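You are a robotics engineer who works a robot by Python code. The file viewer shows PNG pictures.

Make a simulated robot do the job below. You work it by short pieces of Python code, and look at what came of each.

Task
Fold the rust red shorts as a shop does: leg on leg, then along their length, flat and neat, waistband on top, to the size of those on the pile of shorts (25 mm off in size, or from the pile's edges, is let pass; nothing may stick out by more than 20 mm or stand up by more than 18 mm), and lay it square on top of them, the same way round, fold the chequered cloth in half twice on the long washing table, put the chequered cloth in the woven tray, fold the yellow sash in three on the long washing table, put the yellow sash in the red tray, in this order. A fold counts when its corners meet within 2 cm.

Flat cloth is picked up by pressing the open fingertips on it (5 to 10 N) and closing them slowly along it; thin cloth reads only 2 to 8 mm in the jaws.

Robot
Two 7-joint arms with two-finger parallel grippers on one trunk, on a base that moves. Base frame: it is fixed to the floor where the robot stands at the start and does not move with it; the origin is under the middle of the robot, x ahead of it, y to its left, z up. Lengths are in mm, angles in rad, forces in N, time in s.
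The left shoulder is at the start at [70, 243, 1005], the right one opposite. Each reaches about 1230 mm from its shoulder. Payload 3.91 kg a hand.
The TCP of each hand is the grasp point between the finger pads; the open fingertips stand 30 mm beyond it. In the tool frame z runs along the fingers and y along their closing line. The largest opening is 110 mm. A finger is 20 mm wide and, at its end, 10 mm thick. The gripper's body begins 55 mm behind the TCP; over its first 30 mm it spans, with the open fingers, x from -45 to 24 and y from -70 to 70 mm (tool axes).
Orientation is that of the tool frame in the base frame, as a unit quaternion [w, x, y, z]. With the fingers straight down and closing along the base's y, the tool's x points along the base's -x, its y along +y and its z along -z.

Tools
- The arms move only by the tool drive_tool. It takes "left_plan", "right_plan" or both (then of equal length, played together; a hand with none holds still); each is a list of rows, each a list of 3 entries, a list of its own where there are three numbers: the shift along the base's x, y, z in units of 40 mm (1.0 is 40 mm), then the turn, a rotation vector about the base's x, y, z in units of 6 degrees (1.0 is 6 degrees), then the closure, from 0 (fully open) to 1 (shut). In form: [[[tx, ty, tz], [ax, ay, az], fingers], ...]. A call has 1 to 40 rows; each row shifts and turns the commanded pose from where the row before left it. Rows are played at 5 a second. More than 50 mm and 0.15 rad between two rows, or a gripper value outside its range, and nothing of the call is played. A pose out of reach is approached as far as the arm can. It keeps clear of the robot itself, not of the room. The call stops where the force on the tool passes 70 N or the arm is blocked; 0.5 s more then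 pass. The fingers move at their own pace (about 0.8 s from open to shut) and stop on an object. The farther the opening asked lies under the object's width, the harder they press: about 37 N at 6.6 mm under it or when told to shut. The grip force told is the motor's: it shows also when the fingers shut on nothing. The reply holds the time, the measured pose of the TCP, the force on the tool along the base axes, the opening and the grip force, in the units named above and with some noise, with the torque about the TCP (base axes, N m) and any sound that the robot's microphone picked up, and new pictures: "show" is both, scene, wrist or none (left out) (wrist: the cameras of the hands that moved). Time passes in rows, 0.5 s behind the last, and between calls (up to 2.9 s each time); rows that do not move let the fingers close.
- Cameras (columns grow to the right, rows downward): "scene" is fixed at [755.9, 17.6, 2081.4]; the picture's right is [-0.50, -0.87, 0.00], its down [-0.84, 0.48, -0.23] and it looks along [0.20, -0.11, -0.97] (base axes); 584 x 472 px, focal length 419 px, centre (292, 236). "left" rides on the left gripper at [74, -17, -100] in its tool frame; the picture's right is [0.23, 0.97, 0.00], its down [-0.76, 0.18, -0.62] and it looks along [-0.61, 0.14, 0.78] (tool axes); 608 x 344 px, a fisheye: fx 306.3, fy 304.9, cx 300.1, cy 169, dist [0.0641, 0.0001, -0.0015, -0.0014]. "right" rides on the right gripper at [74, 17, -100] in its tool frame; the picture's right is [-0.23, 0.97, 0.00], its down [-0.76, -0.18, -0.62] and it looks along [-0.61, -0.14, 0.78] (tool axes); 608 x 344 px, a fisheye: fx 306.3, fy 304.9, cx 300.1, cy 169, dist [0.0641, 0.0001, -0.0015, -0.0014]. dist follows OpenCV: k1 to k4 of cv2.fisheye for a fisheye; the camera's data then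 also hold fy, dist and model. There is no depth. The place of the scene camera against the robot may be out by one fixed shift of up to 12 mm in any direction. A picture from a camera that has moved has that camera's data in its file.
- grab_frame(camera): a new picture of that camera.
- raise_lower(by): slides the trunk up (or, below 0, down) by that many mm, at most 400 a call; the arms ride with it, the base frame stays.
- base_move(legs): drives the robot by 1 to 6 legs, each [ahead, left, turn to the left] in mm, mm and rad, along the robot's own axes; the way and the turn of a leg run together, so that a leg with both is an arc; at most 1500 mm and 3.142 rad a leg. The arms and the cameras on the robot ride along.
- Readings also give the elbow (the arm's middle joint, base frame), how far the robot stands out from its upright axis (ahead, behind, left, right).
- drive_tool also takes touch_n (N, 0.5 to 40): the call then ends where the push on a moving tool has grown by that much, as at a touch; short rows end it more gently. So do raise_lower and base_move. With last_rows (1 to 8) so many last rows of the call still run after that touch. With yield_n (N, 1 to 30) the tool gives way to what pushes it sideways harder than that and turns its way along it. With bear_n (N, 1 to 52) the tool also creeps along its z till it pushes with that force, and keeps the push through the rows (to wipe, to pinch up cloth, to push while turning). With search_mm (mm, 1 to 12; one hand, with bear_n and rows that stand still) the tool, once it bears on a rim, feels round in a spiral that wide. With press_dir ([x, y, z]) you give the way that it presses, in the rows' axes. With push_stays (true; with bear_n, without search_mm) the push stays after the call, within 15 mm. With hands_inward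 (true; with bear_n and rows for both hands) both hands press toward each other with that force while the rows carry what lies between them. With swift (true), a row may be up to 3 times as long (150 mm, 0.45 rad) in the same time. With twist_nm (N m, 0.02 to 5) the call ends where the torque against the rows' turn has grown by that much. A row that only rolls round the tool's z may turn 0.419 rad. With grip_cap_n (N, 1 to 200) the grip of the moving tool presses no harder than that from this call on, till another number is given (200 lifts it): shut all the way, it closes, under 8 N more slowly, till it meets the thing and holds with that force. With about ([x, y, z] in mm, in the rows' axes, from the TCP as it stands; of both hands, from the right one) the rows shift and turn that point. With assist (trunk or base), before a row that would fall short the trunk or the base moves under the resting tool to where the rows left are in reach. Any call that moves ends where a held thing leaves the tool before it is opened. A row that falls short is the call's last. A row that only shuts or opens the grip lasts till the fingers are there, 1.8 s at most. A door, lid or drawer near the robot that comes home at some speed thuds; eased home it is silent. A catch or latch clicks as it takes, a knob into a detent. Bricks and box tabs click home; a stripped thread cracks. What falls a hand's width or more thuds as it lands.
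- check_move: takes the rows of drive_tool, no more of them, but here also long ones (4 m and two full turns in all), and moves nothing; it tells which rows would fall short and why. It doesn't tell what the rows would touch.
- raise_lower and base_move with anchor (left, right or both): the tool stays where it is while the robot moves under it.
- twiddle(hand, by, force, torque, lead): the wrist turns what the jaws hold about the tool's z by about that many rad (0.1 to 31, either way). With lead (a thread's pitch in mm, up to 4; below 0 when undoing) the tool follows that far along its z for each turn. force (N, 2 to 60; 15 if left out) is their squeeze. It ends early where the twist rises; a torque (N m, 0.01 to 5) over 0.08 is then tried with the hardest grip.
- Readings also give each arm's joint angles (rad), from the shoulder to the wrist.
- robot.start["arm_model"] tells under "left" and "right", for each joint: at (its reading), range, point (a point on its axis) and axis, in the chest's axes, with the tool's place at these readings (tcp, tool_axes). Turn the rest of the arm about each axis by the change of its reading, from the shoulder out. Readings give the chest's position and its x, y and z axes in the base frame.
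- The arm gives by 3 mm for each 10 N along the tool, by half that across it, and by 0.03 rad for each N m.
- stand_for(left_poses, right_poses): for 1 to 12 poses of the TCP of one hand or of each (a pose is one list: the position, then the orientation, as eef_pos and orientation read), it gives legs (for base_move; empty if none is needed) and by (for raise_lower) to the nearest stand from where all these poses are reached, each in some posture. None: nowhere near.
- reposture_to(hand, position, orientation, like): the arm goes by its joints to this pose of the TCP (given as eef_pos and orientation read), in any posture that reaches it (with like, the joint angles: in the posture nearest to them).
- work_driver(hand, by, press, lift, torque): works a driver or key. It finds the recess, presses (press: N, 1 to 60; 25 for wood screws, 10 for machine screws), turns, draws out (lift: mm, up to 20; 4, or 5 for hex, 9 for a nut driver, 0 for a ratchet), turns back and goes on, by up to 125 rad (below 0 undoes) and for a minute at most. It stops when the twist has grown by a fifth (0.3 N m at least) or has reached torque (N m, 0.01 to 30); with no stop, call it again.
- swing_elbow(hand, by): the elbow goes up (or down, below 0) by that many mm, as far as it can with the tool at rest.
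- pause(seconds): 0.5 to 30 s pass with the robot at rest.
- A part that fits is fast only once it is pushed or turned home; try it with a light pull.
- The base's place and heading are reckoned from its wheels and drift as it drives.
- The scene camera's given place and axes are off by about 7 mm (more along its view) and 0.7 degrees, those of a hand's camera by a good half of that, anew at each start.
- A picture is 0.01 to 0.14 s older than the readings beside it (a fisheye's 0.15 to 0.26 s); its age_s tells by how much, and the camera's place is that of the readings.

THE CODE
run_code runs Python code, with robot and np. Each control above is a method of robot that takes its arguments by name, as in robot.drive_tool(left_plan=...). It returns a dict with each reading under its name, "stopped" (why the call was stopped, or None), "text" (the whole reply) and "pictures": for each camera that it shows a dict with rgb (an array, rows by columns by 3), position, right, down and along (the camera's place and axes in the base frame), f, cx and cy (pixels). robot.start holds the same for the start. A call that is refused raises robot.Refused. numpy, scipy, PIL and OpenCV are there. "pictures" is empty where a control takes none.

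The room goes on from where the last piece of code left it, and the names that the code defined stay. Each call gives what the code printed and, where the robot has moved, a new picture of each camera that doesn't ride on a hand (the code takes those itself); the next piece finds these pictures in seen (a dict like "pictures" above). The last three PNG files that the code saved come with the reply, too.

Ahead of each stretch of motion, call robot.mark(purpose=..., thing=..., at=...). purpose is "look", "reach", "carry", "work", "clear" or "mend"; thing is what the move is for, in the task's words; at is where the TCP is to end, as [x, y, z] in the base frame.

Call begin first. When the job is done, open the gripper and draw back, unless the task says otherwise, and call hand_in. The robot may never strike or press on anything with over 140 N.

Request:
begin()

```text
The code runs in /workdir/runs/start0.
clock: 0.0
left_eef_pos: [707.2, 269.2, 1038.2]
left_orientation: [-0.001, -0.001, 1.0, 0.0]
left_wrist_force: [0.8, -0.6, 0.0]
left_wrist_torque: [0.0, 0.01, 0.01]
left_opening: 110.0
left_finger_force: 0.1
left_joint angles: [1.552, 0.881, -1.089, 1.895, 1.71, -2.012, 1.04]
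left_elbow: [438.0, 640.1, 1017.9]
right_eef_pos: [645.2, -338.9, 999.0]
right_orientation: [-0.001, -0.001, 1.0, 0.0]
right_wrist_force: [-0.4, 0.2, -0.4]
right_wrist_torque: [-0.02, 0.01, -0.02]
right_opening: 110.0
right_finger_force: 0.0
right_joint angles: [1.4, 1.052, -0.965, 2.051, 1.707, -2.011, 1.002]
right_elbow: [362.1, -695.9, 975.6]
trunk travel left (down, up): [-450.0, 490.0]
robot x, y, heading: [-2.1, 1.8, 0.002]
stands out: [772.0, 270.0, 734.0, 793.0]
chest position: [9.3, 0.0, 1004.3]
chest axes: [[1.0, 0.0, -0.0089], [0.0, 1.0, 0.0005], [0.0089, -0.0005, 1.0]]
at 0 s; pictures: scene
```

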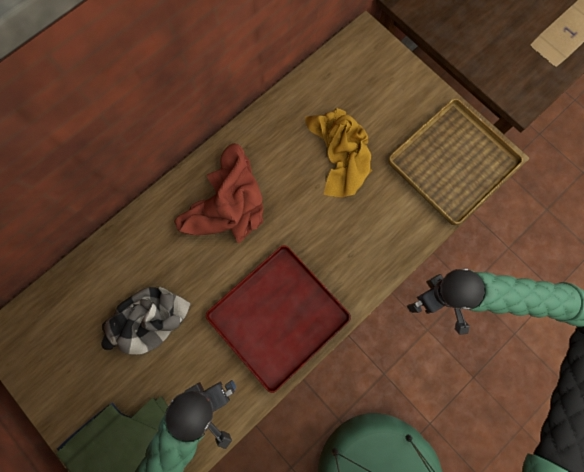

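```python
import numpy as np, cv2, json
from PIL import Image
print(robot.start.keys())
print(robot.start['text'])
for k,v in robot.start['pictures'].items():
    print(k,{a:(b if a!='rgb' else b.shape) for a,b in v.items()})
print(robot.start['arm_model'])
P={}
for c in ['scene','left','right']:
    r=robot.grab_frame(camera=c)
    P[c]=r['pictures'][c]
    print(c,{a:(b if a!='rgb' else b.shape) for a,b in P[c].items()})
Image.fromarray(P['scene']['rgb']).resize((1752,1416),Image.LANCZOS).save('s.png')
Image.fromarray(P['left']['rgb']).resize((1216,688),Image.LANCZOS).save('l.png')
Image.fromarray(P['right']['rgb']).resize((1216,688),Image.LANCZOS).save('r.png')
```

```text
dict_keys(['stopped', 'text', 'clock', 'left_eef_pos', 'left_orientation', 'left_wrist_force', 'left_wrist_torque', 'left_opening', 'left_finger_force', 'left_joint angles', 'left_elbow', 'right_eef_pos', 'right_orientation', 'right_wrist_force', 'right_wrist_torque', 'right_opening', 'right_finger_force', 'right_joint angles', 'right_elbow', 'trunk travel left (down, up)', 'robot x, y, heading', 'stands out', 'chest position', 'chest axes', 'pictures', 'arm_model'])
clock: 0.0
left_eef_pos: [707.2, 269.2, 1038.2]
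left_orientation: [-0.001, -0.001, 1.0, 0.0]
left_wrist_force: [0.8, -0.6, 0.0]
left_wrist_torque: [0.0, 0.01, 0.01]
left_opening: 110.0
left_finger_force: 0.1
left_joint angles: [1.552, 0.881, -1.089, 1.895, 1.71, -2.012, 1.04]
left_elbow: [438.0, 640.1, 1017.9]
right_eef_pos: [645.2, -338.9, 999.0]
right_orientation: [-0.001, -0.001, 1.0, 0.0]
right_wrist_force: [-0.4, 0.2, -0.4]
right_wrist_torque: [-0.02, 0.01, -0.02]
right_opening: 110.0
right_finger_force: 0.0
right_joint angles: [1.4, 1.052, -0.965, 2.051, 1.707, -2.011, 1.002]
right_elbow: [362.1, -695.9, 975.6]
trunk travel left (down, up): [-450.0, 490.0]
robot x, y, heading: [-2.1, 1.8, 0.002]
stands out: [772.0, 270.0, 734.0, 793.0]
chest position: [9.3, 0.0, 1004.3]
chest axes: [[1.0, 0.0, -0.0089], [0.0, 1.0, 0.0005], [0.0089, -0.0005, 1.0]]
scene {'position': array([ 755.9,   17.6, 2081.4]), 'right': array([-0.4979, -0.8672,  0.    ]), 'down': array([-0.8439,  0.4845, -0.2302]), 'along': array([ 0.1996, -0.1146, -0.9731]), 'f': 418.8, 'cx': 292.0, 'cy': 236.0, 'age_s': 0.037, 'rgb': (472, 584, 3)}
right {'position': array([ 572.1, -321.9, 1098.1]), 'right': array([ 0.2274,  0.9738, -0.001 ]), 'down': array([ 0.7626, -0.1775,  0.6219]), 'along': array([ 0.6054, -0.1422, -0.783 ]), 'f': 306.3, 'cx': 300.1, 'cy': 169.0, 'fy': 304.9, 'dist': array([ 0.0641,  0.0001, -0.0015, -0.0014]), 'model': 'fisheye', 'age_s': 0.221, 'rgb': (344, 608, 3)}
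left {'position': array([ 634.9,  251.7, 1138.5]), 'right': array([-2.256e-01,  9.743e-01, -7.000e-04]), 'down': array([0.7629, 0.1771, 0.6217]), 'along': array([ 0.6058,  0.1398, -0.7832]), 'f': 306.3, 'cx': 300.1, 'cy': 169.0, 'fy': 304.9, 'dist': array([ 0.0641,  0.0001, -0.0015, -0.0014]), 'model': 'fisheye', 'age_s': 0.171, 'rgb': (344, 608, 3)}
{'left': {'at': [1.5516, 0.88191, -1.08909, 1.8949, 1.70972, -2.01219, 1.04022], 'range': [[-1.15192, 2.96706], [-0.40143, 2.56563], [-2.56563, 2.56563], [0.03491, 2.51327], [-2.86234, 2.86234], [-2.00713, 2.00713], [-3.00197, 3.00197]], 'point': [[61.1, 156.4, 1.2], [61.1, 243.0, 1.2], [164.2, 368.3, 0.0], [430.4, 639.6, 14.3], [532.9, 535.5, 89.0], [685.8, 270.9, 236.6], [686.7, 270.9, 181.6]], 'axis': [[0.0, -1.0, 0.0005], [0.0103, 0.0005, 0.9999], [-0.6357, -0.7719, 0.007], [0.3484, -0.2949, -0.8897], [-0.4505, 0.7797, -0.4349], [-0.8623, -0.5062, -0.0143], [-0.0167, 0.0001, 0.9999]], 'slides': [False, False, False, False, False, False, False], 'tcp': [689.0, 270.8, 46.6], 'tool_axes': [[-0.9999, -0.0003, -0.0167], [-0.0003, 1.0, -0.0001], [0.0167, -0.0001, -0.9999]]}, 'right': {'at': [1.40045, 1.05278, -0.96447, 2.05094, 1.70676, -2.01079, 1.00182], 'range': [[-1.15192, 2.96706], [-0.40143, 2.56563], [-2.56563, 2.56563], [0.03491, 2.51327], [-2.86234, 2.86234], [-2.00713, 2.00713], [-3.00197, 3.00197]], 'point': [[61.1, -155.4, 1.4], [61.1, -242.0, 1.4], [140.4, -382.9, -11.4], [355.0, -696.7, -24.8], [461.4, -596.5, 49.5], [624.5, -337.7, 196.6], [625.4, -337.8, 141.6]], 'axis': [[0.0, -1.0, 0.0005], [-0.1608, -0.0005, -0.987], [0.4888, -0.8688, -0.0792], [-0.3565, -0.2817, 0.8908], [0.4804, 0.7625, 0.4334], [0.8423, -0.5389, 0.0144], [0.0165, -0.0009, -0.9999]], 'slides': [False, False, False, False, False, False, False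], 'tcp': [627.7, -337.9, 6.6], 'tool_axes': [[-0.9999, 0.0001, -0.0165], [0.0001, 1.0, -0.0009], [0.0165, -0.0009, -0.9999]]}}
scene {'position': array([ 755.9,   17.6, 2081.4]), 'right': array([-0.4979, -0.8672,  0.    ]), 'down': array([-0.8439,  0.4845, -0.2302]), 'along': array([ 0.1996, -0.1146, -0.9731]), 'f': 418.8, 'cx': 292.0, 'cy': 236.0, 'age_s': 0.037, 'rgb': (472, 584, 3)}
left {'position': array([ 634.9,  251.7, 1138.5]), 'right': array([-2.256e-01,  9.743e-01, -7.000e-04]), 'down': array([0.7629, 0.1771, 0.6217]), 'along': array([ 0.6058,  0.1398, -0.7832]), 'f': 306.3, 'cx': 300.1, 'cy': 169.0, 'fy': 304.9, 'dist': array([ 0.0641,  0.0001, -0.0015, -0.0014]), 'model': 'fisheye', 'age_s': 0.171, 'rgb': (344, 608, 3)}
right {'position': array([ 572.1, -321.9, 1098.1]), 'right': array([ 0.2274,  0.9738, -0.001 ]), 'down': array([ 0.7626, -0.1775,  0.6219]), 'along': array([ 0.6054, -0.1422, -0.783 ]), 'f': 306.3, 'cx': 300.1, 'cy': 169.0, 'fy': 304.9, 'dist': array([ 0.0641,  0.0001, -0.0015, -0.0014]), 'model': 'fisheye', 'age_s': 0.221, 'rgb': (344, 608, 3)}
at 0 s; pictures: s.png, l.png, r.png
```

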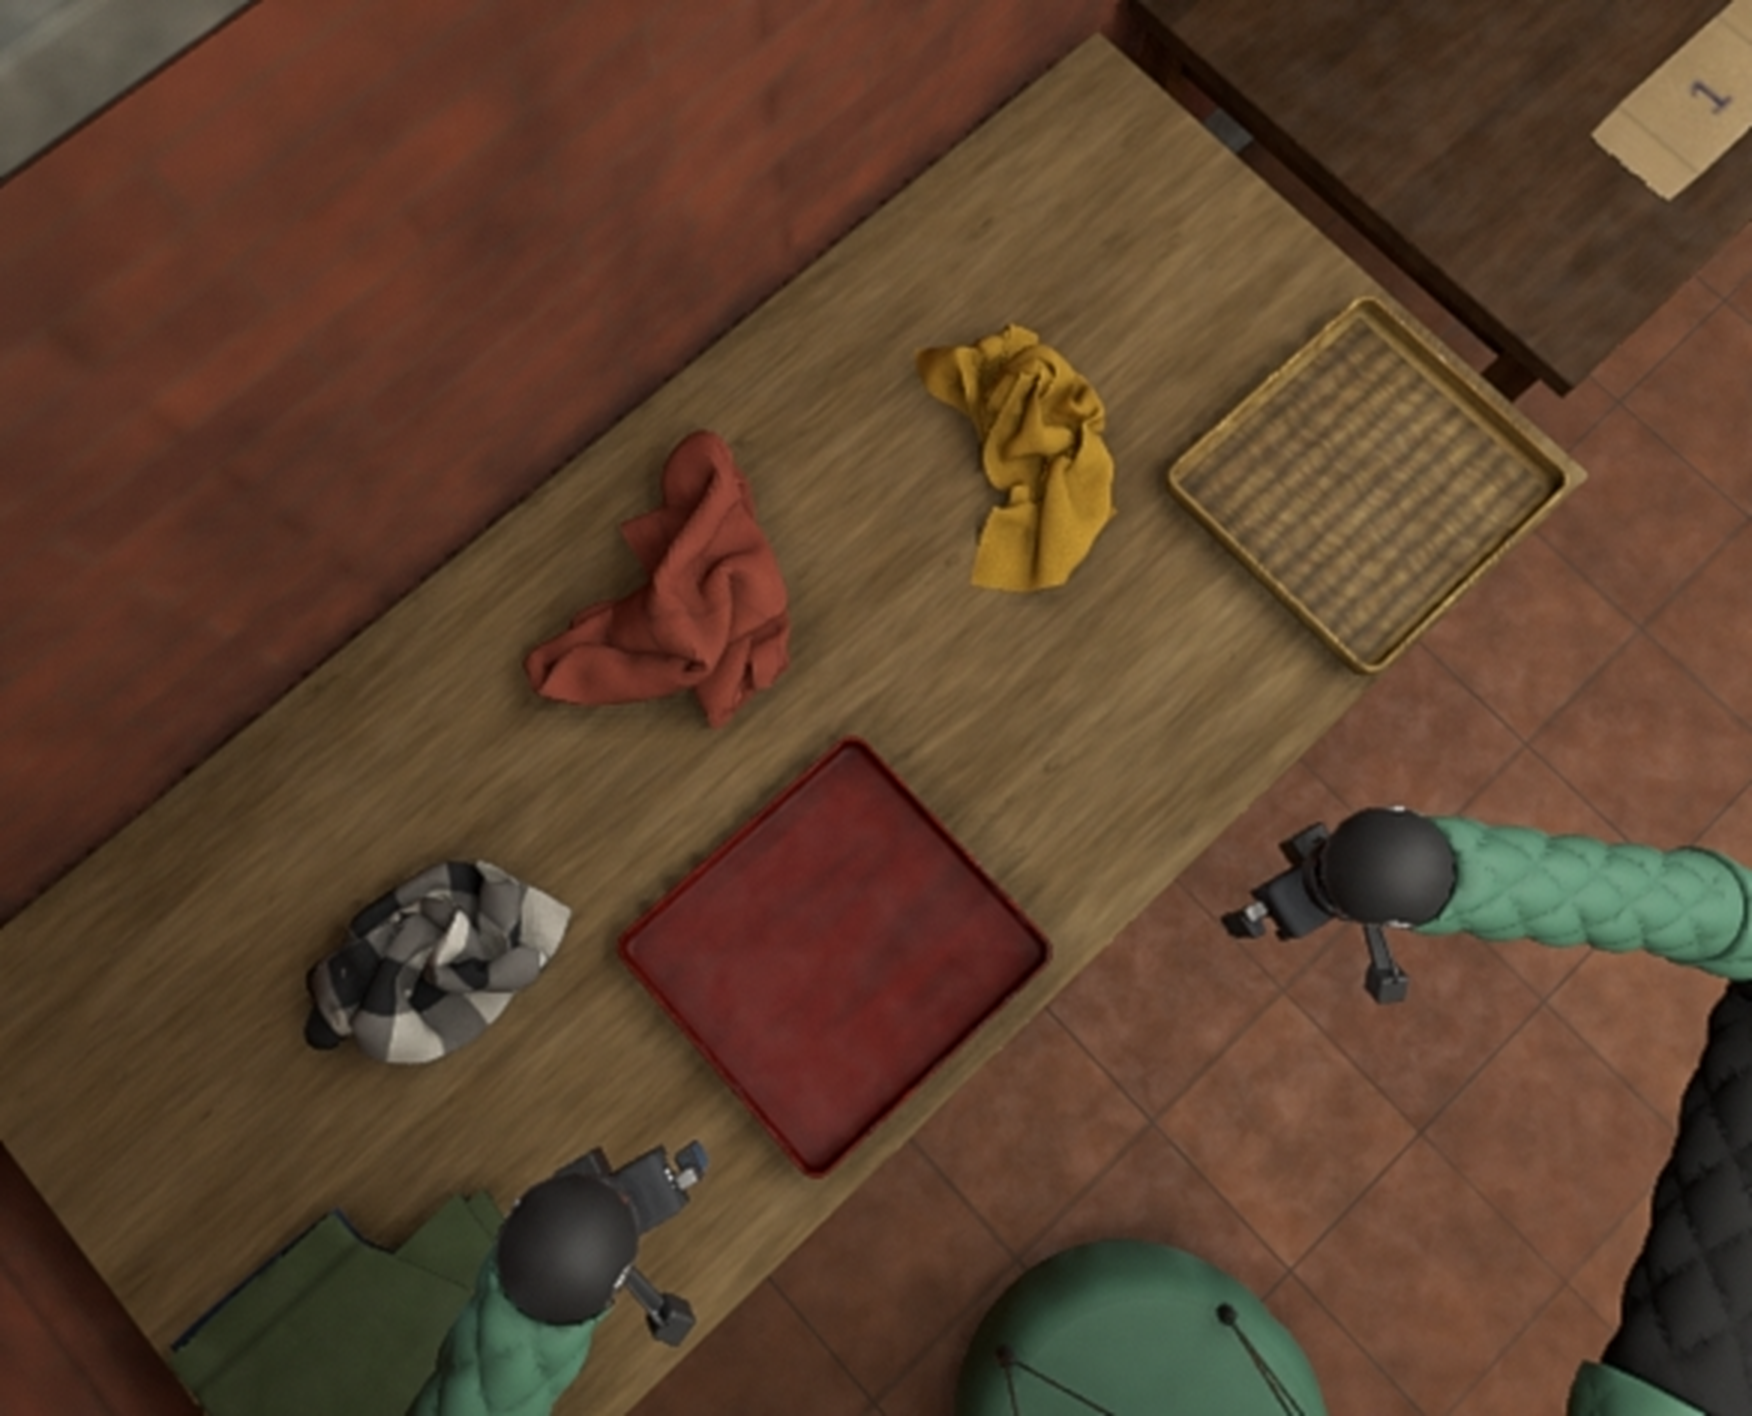

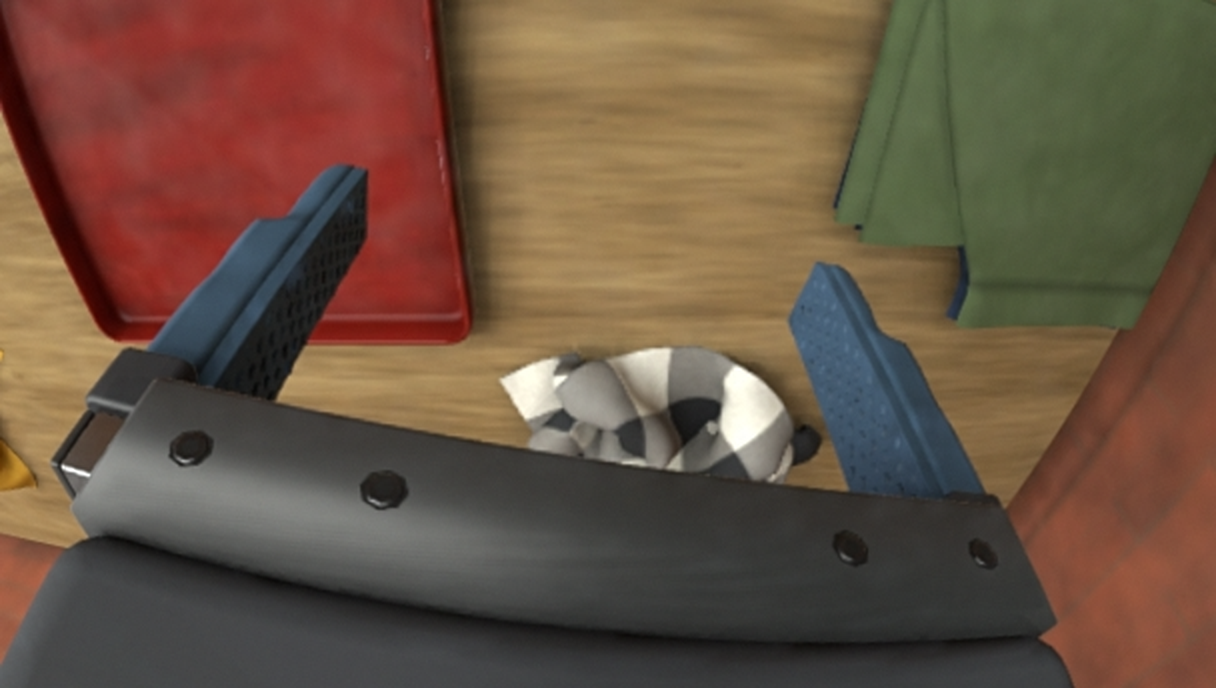

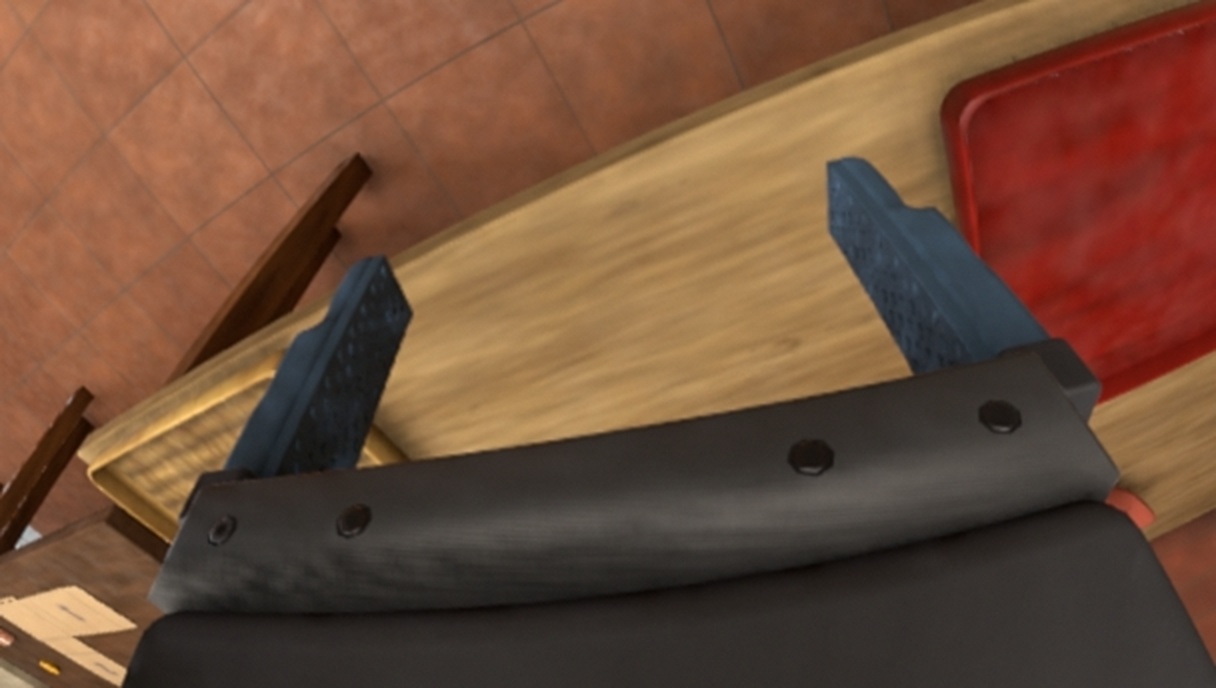

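```python
def ray(c,u,v):
    if c.get('model')=='fisheye':
        x=(u-c['cx'])/c['f']; y=(v-c['cy'])/c['fy']
        td=np.hypot(x,y); k=c['dist']; t=td
        for i in range(20):
            t=td/(1+k[0]*t**2+k[1]*t**4+k[2]*t**6+k[3]*t**8)
        s=np.sin(t)/max(td,1e-9)
        d=c['right']*x*s+c['down']*y*s+c['along']*np.cos(t)
    else:
        d=c['right']*(u-c['cx'])/c['f']+c['down']*(v-c['cy'])/c['f']+c['along']
    return d/np.linalg.norm(d)
def onz(c,u,v,z):
    d=ray(c,u,v); return c['position']+d*(z-c['position'][2])/d[2]
def proj(c,p):
    p=np.asarray(p,float)-c['position']
    X=p@c['right'];Y=p@c['down'];Z=p@c['along']
    if c.get('model')=='fisheye':
        r=np.hypot(X,Y); t=np.arctan2(r,Z); k=c['dist']
        td=t*(1+k[0]*t**2+k[1]*t**4+k[2]*t**6+k[3]*t**8)
        return np.stack([c['cx']+c['f']*td*X/np.maximum(r,1e-9),c['cy']+c['fy']*td*Y/np.maximum(r,1e-9)],-1)
    return np.stack([c['cx']+c['f']*X/Z,c['cy']+c['f']*Y/Z],-1)
def tri(obs):
    A=np.zeros((3,3));b=np.zeros(3)
    for c,u,v in obs:
        d=ray(c,u,v);M=np.eye(3)-np.outer(d,d);A+=M;b+=M@c['position']
    p=np.linalg.solve(A,b)
    return p.round(1),[np.round(np.linalg.norm(np.cross(p-c['position'],ray(c,u,v))),1) for c,u,v in obs]
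S=P['scene'];L=P['left'];R=P['right']
s3=lambda u,v:(S,(u+.5)/3-.5,(v+.5)/3-.5)
l2=lambda u,v:(L,(u+.5)/2-.5,(v+.5)/2-.5)
r2=lambda u,v:(R,(u+.5)/2-.5,(v+.5)/2-.5)
print('cheq corner',tri([s3(571,908),l2(500,380)]))
print('pile corner',tri([s3(335,1212),l2(958,326)]))
print('pile corner2',tri([s3(170,1352),l2(1132,328)]))
print('pile notch',tri([s3(392,1253),l2(962,246)]))
print('tray',tri([s3(620,946),l2(466,338)]))
print('tray',tri([s3(852,738),l2(108,338)]))
print('tray',tri([s3(1050,952),r2(948,90)]))
print('table corner',tri([s3(1587,476),r2(80,452)]))
```

```text
cheq corner (array([1003.4,  246.7,  746.3]), [np.float64(0.1), np.float64(0.1)])
pile corner (array([840.1, 580. , 783.1]), [np.float64(12.9), np.float64(12.9)])
pile corner2 (array([796.5, 758.2, 795.6]), [np.float64(17.5), np.float64(17.5)])
pile notch (array([778.8, 550.6, 772.6]), [np.float64(12.2), np.float64(12.2)])
tray (array([938.7, 215.8, 775.3]), [np.float64(0.1), np.float64(0.1)])
tray (array([1000.5,  -99.8,  796.9]), [np.float64(6.4), np.float64(6.4)])
tray (array([ 702.7, -155.3,  775.7]), [np.float64(13.8), np.float64(13.8)])
table corner (array([ 859.4, -969.5,  762.2]), [np.float64(3.2), np.float64(3.2)])
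at 0 s; pictures: none, as the robot has not moved
```

```python
def ortho(c,x0,x1,y0,y1,z=750,s=1.0,grid=100,interp=cv2.INTER_CUBIC,name=None,pts=None):
    # image: up = +x, left = +y
    W=int((y1-y0)*s);H=int((x1-x0)*s)
    yy=y1-(np.arange(W)+.5)/s; xx=x1-(np.arange(H)+.5)/s
    X,Y=np.meshgrid(xx,yy,indexing='ij')
    uv=proj(c,np.stack([X,Y,np.full_like(X,z)],-1)).astype(np.float32)
    im=cv2.remap(c['rgb'],uv[...,0],uv[...,1],interp).copy()
    if grid:
        ov=im.copy()
        for x in range(int(np.ceil(x0/grid)*grid),int(x1)+1,grid):
            r=int((x1-x)*s);cv2.line(ov,(0,r),(W,r),(255,255,255),1)
        for y in range(int(np.ceil(y0/grid)*grid),int(y1)+1,grid):
            r=int((y1-y)*s);cv2.line(ov,(r,0),(r,H),(255,255,255),1)
        im=cv2.addWeighted(ov,.25,im,.75,0)
        for x in range(int(np.ceil(x0/grid)*grid),int(x1)+1,grid):
            r=int((x1-x)*s);cv2.putText(im,str(x),(2,r-2),0,.45,(0,255,255),1)
        for y in range(int(np.ceil(y0/grid)*grid),int(y1)+1,grid):
            r=int((y1-y)*s);cv2.putText(im,str(y),(r+2,12),0,.45,(0,255,255),1)
    if pts is not None:
        for p in pts: cv2.circle(im,(int((y1-p[1])*s),int((x1-p[0])*s)),4,(0,255,0),1)
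    if name: Image.fromarray(im).save(name)
    return im
ortho(S,300,1700,-1200,900,s=0.9,name='o.png');
ortho(L,400,1200,-300,900,s=1.2,name='ol.png');
```

```text
at 0 s; pictures: o.png, ol.png
```

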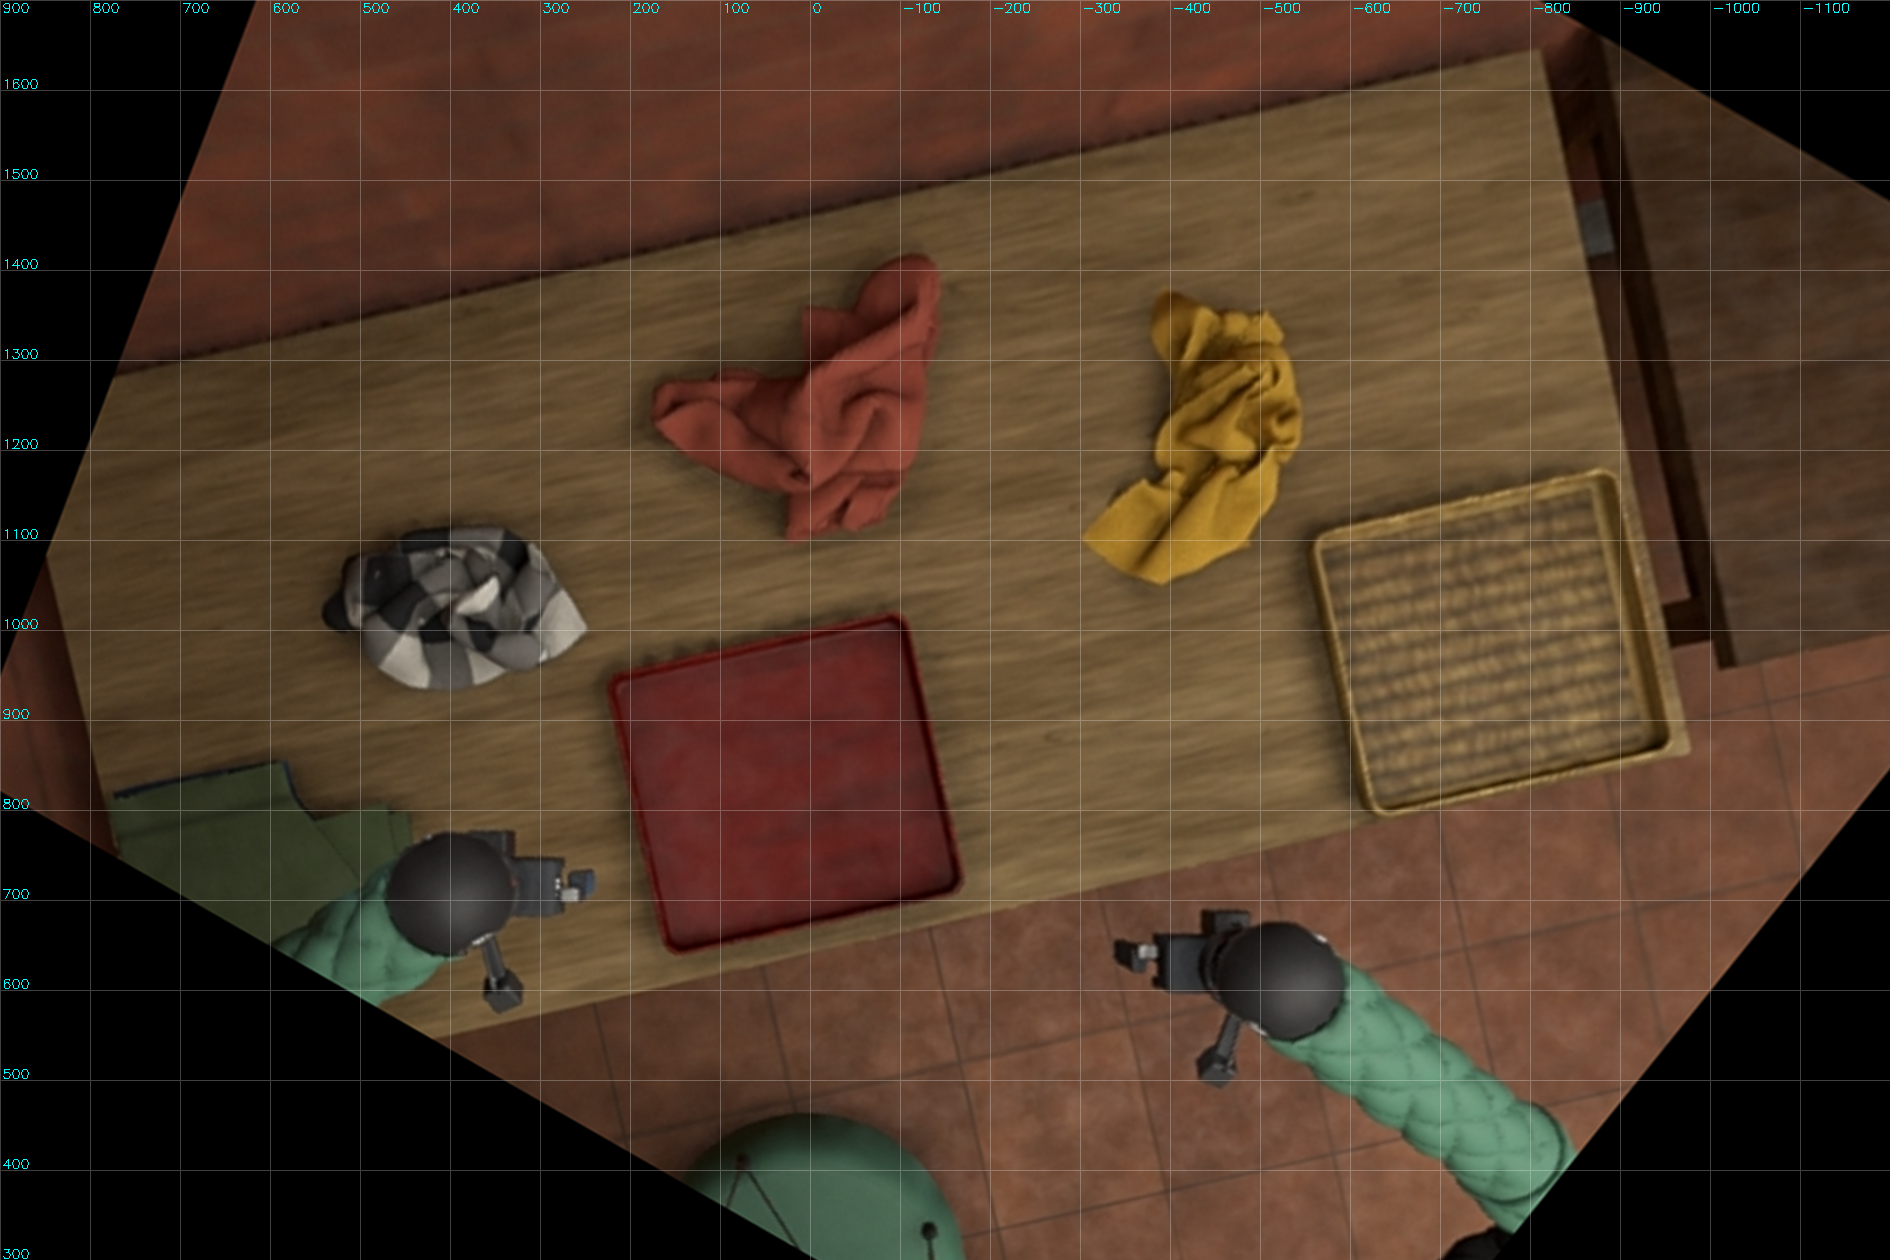

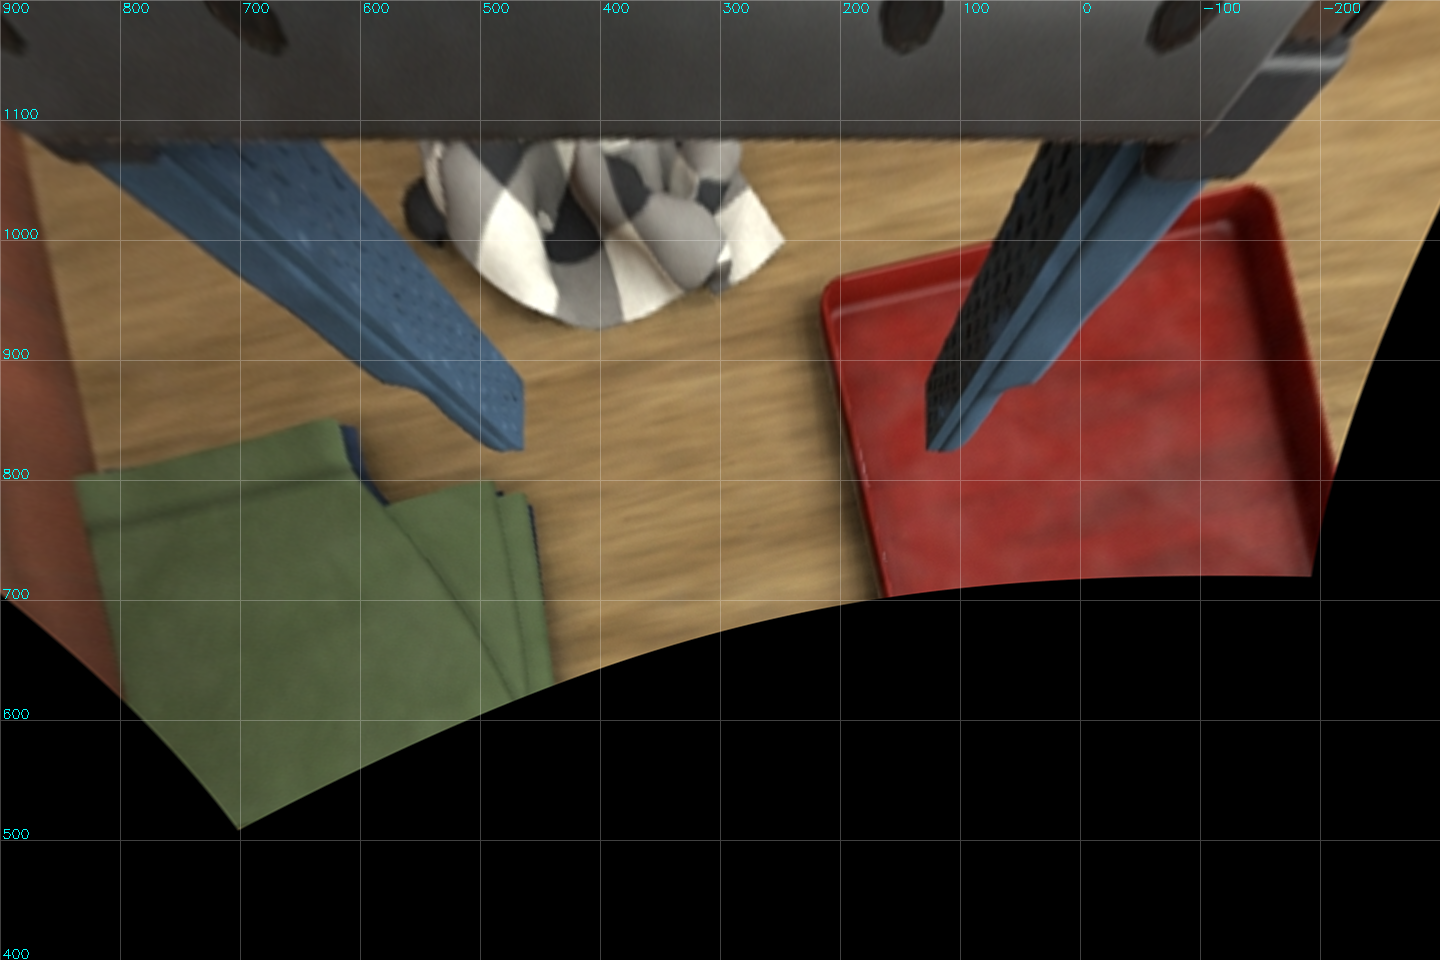

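```python
import time,datetime
def grab(cam,n=1):
    ims=[];
    for i in range(n):
        c=robot.grab_frame(camera=cam)['pictures'][cam]; ims.append(c['rgb'].astype(np.float32))
    c=dict(c); c['rgb']=np.clip(np.mean(ims,0)+.5,0,255).astype(np.uint8)
    return c
t=time.time();S=grab('scene',6);print(time.time()-t, np.abs(S['rgb'].astype(int)-P['scene']['rgb']).mean())
def crop(c,u0,v0,u1,v1,k,gain=1.0):
    im=np.clip(c['rgb'][v0:v1,u0:u1].astype(np.float32)*gain,0,255).astype(np.uint8)
    return np.array(Image.fromarray(im).resize(((u1-u0)*k,(v1-v0)*k),Image.LANCZOS))
a=crop(S,165,135,275,250,7,1.5);b=crop(S,285,95,395,210,7,1.3)
Image.fromarray(np.hstack([a,b])).save('a.png')
```

```text
4.11828351020813 0.6206562959523256
at 0 s; pictures: a.png
```

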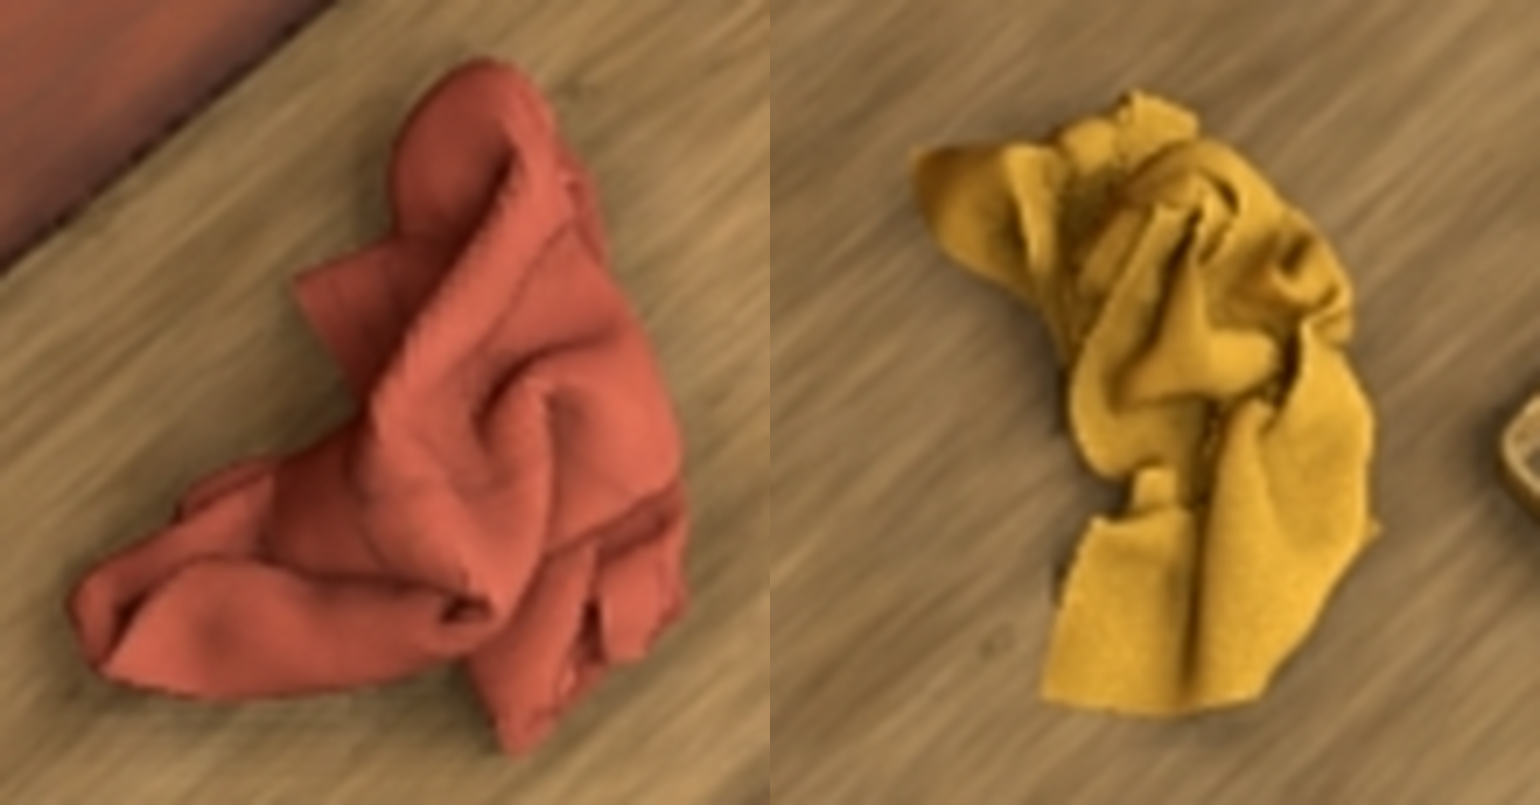

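```python
from scipy.spatial.transform import Rotation as Rot, Slerp
from scipy.optimize import least_squares
import pickle
TH=np.deg2rad(12.9)
def Rz(a): return np.array([[np.cos(a),-np.sin(a),0],[np.sin(a),np.cos(a),0],[0,0,1.]])
def q2R(q): return Rot.from_quat([q[1],q[2],q[3],q[0]]).as_matrix()
def R2q(M):
    q=Rot.from_matrix(M).as_quat(); return [float(q[3]),float(q[0]),float(q[1]),float(q[2])]
# calibration state
CAL={'scene':np.zeros(6),'left':np.zeros(6),'right':np.zeros(6),'stand':[np.zeros(3)],'z':750.0}
ST=0; STP=[np.array([0,0,0.])]   # stand index, pivot (odometry position) of each stand
def b2t(st=None,cal=None):
    st=ST if st is None else st; cal=cal or CAL
    d=cal['stand'][st]; M=Rz(-TH)@Rz(d[2]); piv=STP[st]
    return M, Rz(-TH)@piv-M@piv+np.array([d[0],d[1],0])
def toT(p,st=None): M,t=b2t(st); return M@np.asarray(p,float)+t
def toB(p,st=None): M,t=b2t(st); return M.T@(np.asarray(p,float)-t)
def camT(c,cal=None):
    cal=cal or CAL
    d=cal[c['name']]; A=np.stack([c['right'],c['down'],c['along']],1)
    U_,_,V_=np.linalg.svd(A);A=U_@V_
    pos=c['position']+A@d[:3]; A=A@Rot.from_rotvec(d[3:]).as_matrix()
    M,t=(Rz(-TH),np.zeros(3)) if c['name']=='scene' else b2t(c['st'],cal)
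    o=dict(c);o['position']=M@pos+t;A=M@A;o['right'],o['down'],o['along']=A[:,0],A[:,1],A[:,2]
    return o
def grab(cam,n=1):
    ims=[];
    for i in range(n):
        r=robot.grab_frame(camera=cam); c=r['pictures'][cam]; ims.append(c['rgb'].astype(np.float32))
    c=dict(c); c['rgb']=np.clip(np.mean(ims,0)+.5,0,255).astype(np.uint8); c['name']=cam;c['st']=ST
    return c
V={'s0':grab('scene',4),'l0':grab('left',3),'r0':grab('right',3)}
print(robot.grab_frame(camera='left').keys())
a=ortho(camT(V['s0']),550,1500,-1250,700,s=0.9,name='o.png')
a=ortho(camT(V['l0']),500,1250,-500,700,s=0.9);b=ortho(camT(V['r0']),500,1250,-1250,0,s=0.9)
Image.fromarray(np.hstack([a,b])).save('a.png')
```

```text
dict_keys(['stopped', 'text', 'taken', 'pictures'])
at 0 s; pictures: o.png
```

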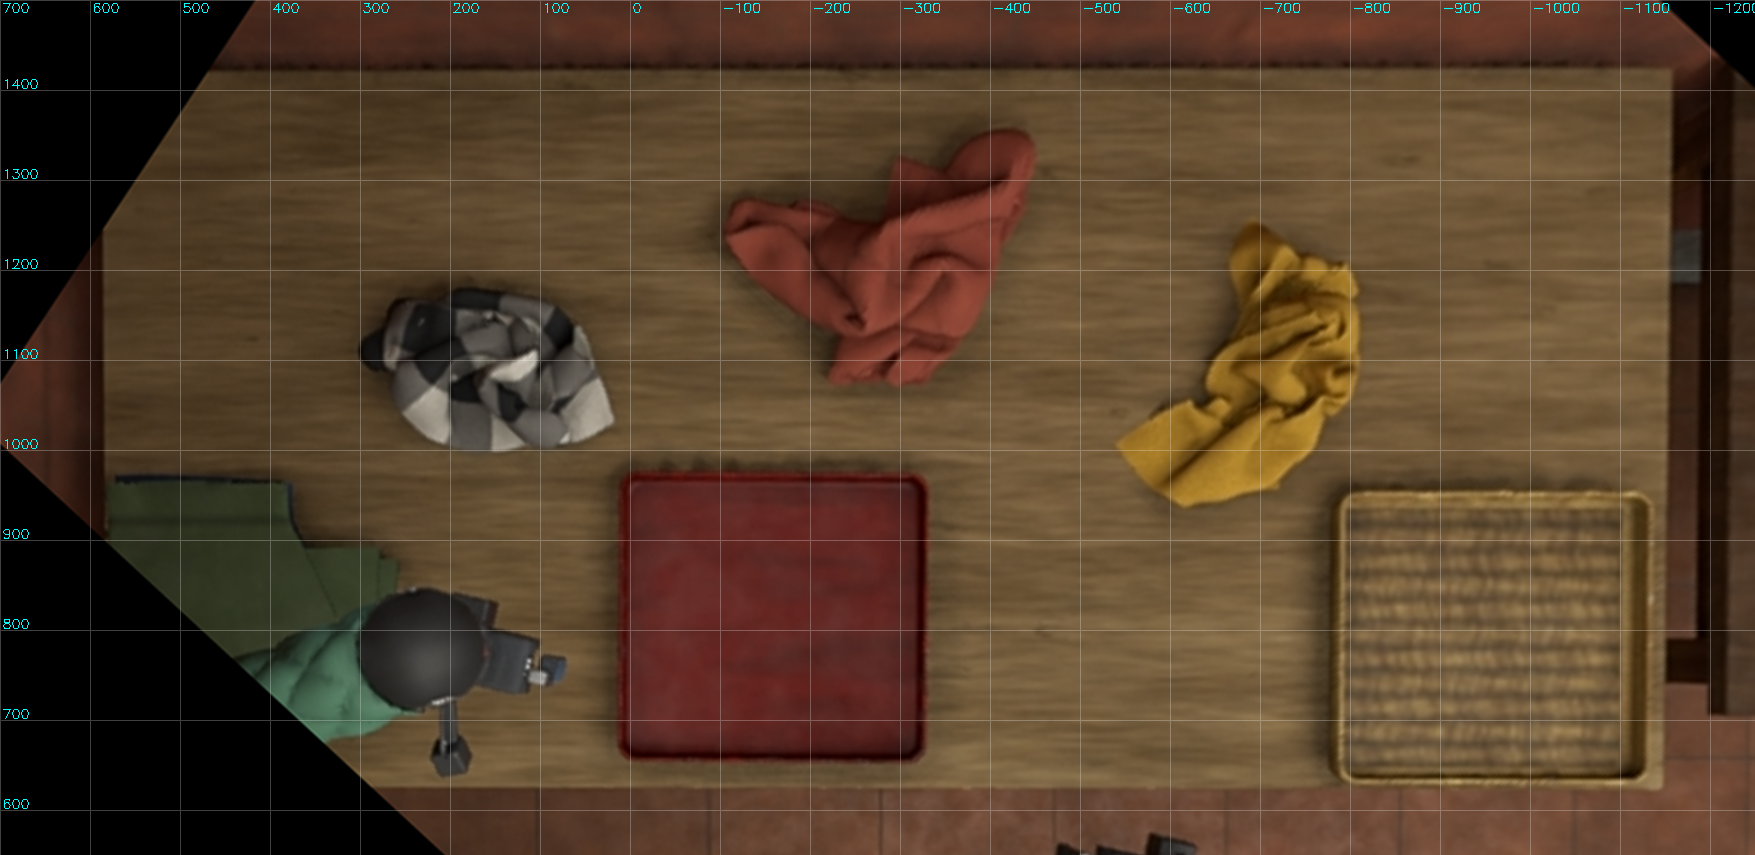

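```python
def woodmask(im):
    h=cv2.cvtColor(cv2.GaussianBlur(im,(0,0),1.5),cv2.COLOR_RGB2HSV)
    return (h[...,0]>=14)&(h[...,0]<=22)&(h[...,1]>85)&(h[...,1]<175)&(h[...,2]>45)
EXT=(635,1412,-1135,575)
def prep(c,s=0.5):
    im=ortho(camT(c),*EXT,z=CAL['z'],s=s,grid=0,interp=cv2.INTER_LINEAR)
    m=woodmask(im)
    W_,U_=np.meshgrid(EXT[1]-(np.arange(im.shape[0])+.5)/s,EXT[3]-(np.arange(im.shape[1])+.5)/s,indexing='ij')
    m&=~((W_<975)&(U_<-765)); m&=~((W_<1000)&(U_<30)&(U_>-345)&(W_>640))
    m=cv2.erode(m.astype(np.uint8),np.ones((11,11))).astype(np.float32)
    g=np.log(im.astype(np.float32).mean(2)+1)
    f=lambda sg:cv2.GaussianBlur(g*m,(0,0),sg)/(cv2.GaussianBlur(m,(0,0),sg)+1e-6)
    return (f(1.1 if c['name']!='scene' else .6)-f(6))*m,m
def match(ca,cb,s=0.5,hw=(22,34),sr=20,thr=0.55):
    A,ma=prep(ca,s);B,mb=prep(cb,s);out=[]
    for i in range(hw[0],A.shape[0]-hw[0],18):
        for j in range(hw[1],A.shape[1]-hw[1],26):
            sl=np.s_[i-hw[0]:i+hw[0],j-hw[1]:j+hw[1]]
            if ma[sl].mean()<0.9 or mb[sl].mean()<0.8: continue
            Bp=np.pad(B,sr)[i-hw[0]:i+hw[0]+2*sr,j-hw[1]:j+hw[1]+2*sr]
            r=cv2.matchTemplate(Bp,A[sl],cv2.TM_CCOEFF_NORMED)
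            k=np.unravel_index(r.argmax(),r.shape)
            if r[k]<thr or min(k)==0 or max(k)==2*sr: continue
            dy=.5*(r[k[0]-1,k[1]]-r[k[0]+1,k[1]])/(r[k[0]-1,k[1]]-2*r[k]+r[k[0]+1,k[1]])
            dx=.5*(r[k[0],k[1]-1]-r[k[0],k[1]+1])/(r[k[0],k[1]-1]-2*r[k]+r[k[0],k[1]+1])
            pa=np.array([EXT[1]-i/s,EXT[3]-j/s,CAL['z']]);pb=pa-np.array([k[0]+dy-sr,k[1]+dx-sr,0])/s
            out.append((proj(camT(ca),pa),proj(camT(cb),pb),r[k],pa,pb))
    return out
for k in ['l0','r0']:
    m=match(V[k],V['s0'],thr=.4)
    for o in m: print(k,o[3][:2],(o[4]-o[3])[:2].round(1),round(float(o[2]),2))
```

```text
l0 [1368. -793.] [-11.   33.9] 0.73
l0 [1332. -793.] [-10.6  35.2] 0.74
l0 [1044.  507.] [  6.4 -27.3] 0.9
l0 [936. 143.] [ 9.  -7.5] 0.9
l0 [900. 195.] [ 11.6 -12. ] 0.84
l0 [900. 143.] [10.9 -7.6] 0.87
l0 [864. 143.] [13.3 -6.4] 0.85
r0 [ 792. -481.] [ -2.9 -18.6] 0.91
r0 [ 792. -533.] [ -2.9 -15.1] 0.88
r0 [ 756. -481.] [ -0.3 -16.6] 0.87
r0 [ 756. -533.] [ -1.4 -13.9] 0.9
r0 [ 756. -585.] [ -1.9 -11.2] 0.92
r0 [ 756. -637.] [-2.4 -6.9] 0.92
r0 [ 756. -689.] [-2.9 -0.6] 0.83
r0 [ 720. -481.] [  2.2 -15.6] 0.88
r0 [ 720. -533.] [  1.5 -12.5] 0.84
r0 [ 720. -585.] [  0.1 -10.6] 0.89
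r0 [ 720. -637.] [-0.8 -7.6] 0.91
r0 [ 684. -481.] [  3.2 -16.3] 0.87
r0 [ 684. -533.] [  2.9 -14.4] 0.88
r0 [ 684. -585.] [  2.3 -11.1] 0.9
at 0 s; pictures: none, as the robot has not moved
```

```python
MATCH={}
ZOBS=[]   # measured table heights (z, sigma)
EXTRA=[]  # extra residual functions
def pack(cal): return np.concatenate([cal['scene'],cal['left'],cal['right'],[cal['z']]]+cal['stand'][1:])
def unpack(x):
    n=len(CAL['stand'])
    return {'scene':x[:6],'left':x[6:12],'right':x[12:18],'z':x[18],'stand':[np.zeros(3)]+[x[19+3*i:22+3*i] for i in range(n-1)]}
def rays(c,uv):
    uv=np.asarray(uv,float).reshape(-1,2)
    if c.get('model')=='fisheye':
        x=(uv[:,0]-c['cx'])/c['f']; y=(uv[:,1]-c['cy'])/c['fy']
        td=np.hypot(x,y);k=c['dist'];t=td.copy()
        for i in range(15): t=td/(1+k[0]*t**2+k[1]*t**4+k[2]*t**6+k[3]*t**8)
        s=np.sin(t)/np.maximum(td,1e-9); L_=np.stack([x*s,y*s,np.cos(t)],1)
    else:
        L_=np.stack([(uv[:,0]-c['cx'])/c['f'],(uv[:,1]-c['cy'])/c['f'],np.ones(len(uv))],1)
    return L_@np.stack([c['right'],c['down'],c['along']])
def onzs(c,uv,z):
    d=rays(c,uv);return c['position']+d*((z-c['position'][2])/d[:,2])[:,None]
def resid(x,verbose=False):
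    cal=unpack(x);r=[]
    r+=[cal['scene'][:3]/np.array([7,7,10]),cal['scene'][3:]/0.009]
    for h in ['left','right']: r+=[cal[h][:3]/2.5,cal[h][3:]/0.005]
    for d in cal['stand'][1:]: r+=[d/np.array([25,25,.04])]
    for z,sg in ZOBS: r+=[[(cal['z']-z)/sg]]
    for (a,b),m in MATCH.items():
        if not m: continue
        pa=onzs(camT(V[a],cal),[o[0] for o in m],cal['z']);pb=onzs(camT(V[b],cal),[o[1] for o in m],cal['z'])
        e=(pa-pb)[:,:2]
        if verbose: print(a,b,len(m),'mean',e.mean(0).round(1),'rms',np.sqrt((e**2).mean(0)).round(1))
        e=e/np.array([1.5,2.5]); e=e/(1+(e/2)**2)**.25
        r+=[e.ravel()/max(1,np.sqrt(len(m)/12))]
    for f in EXTRA: r+=[f(cal,verbose)]
    return np.concatenate(r)
def solve(verbose=True):
    global CAL
    s=least_squares(resid,pack(CAL),x_scale='jac');CAL=unpack(s.x)
    if verbose:
        resid(s.x,True);np.set_printoptions(suppress=True,precision=4,linewidth=160);print(CAL)
for it in range(2):
    for k in ['l0','r0']: MATCH[(k,'s0')]=match(V[k],V['s0'],thr=.7)
    solve(it==1)
a=ortho(camT(V['l0']),550,1100,100,700,z=CAL['z']+15,s=1.5,grid=50);b=ortho(camT(V['s0']),550,1100,100,700,z=CAL['z']+15,s=1.5,grid=50)
Image.fromarray(np.hstack([a,b])).save('a.png')
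```

```text
l0 s0 4 mean [-0.  -0.1] rms [0.1 0.4]
r0 s0 9 mean [-0.   0.1] rms [0.2 0.4]
{'scene': array([ 2.12  ,  5.9321, -0.426 , -0.0132,  0.0021, -0.0069]), 'left': array([ 0.3188,  0.1689,  0.353 , -0.0003, -0.0004,  0.0008]), 'right': array([-0.3961,  0.6794,  0.1315, -0.0009, -0.0006,  0.0017]), 'z': np.float64(778.0064432428668), 'stand': [array([0., 0., 0.])]}
at 0 s; pictures: a.png
```

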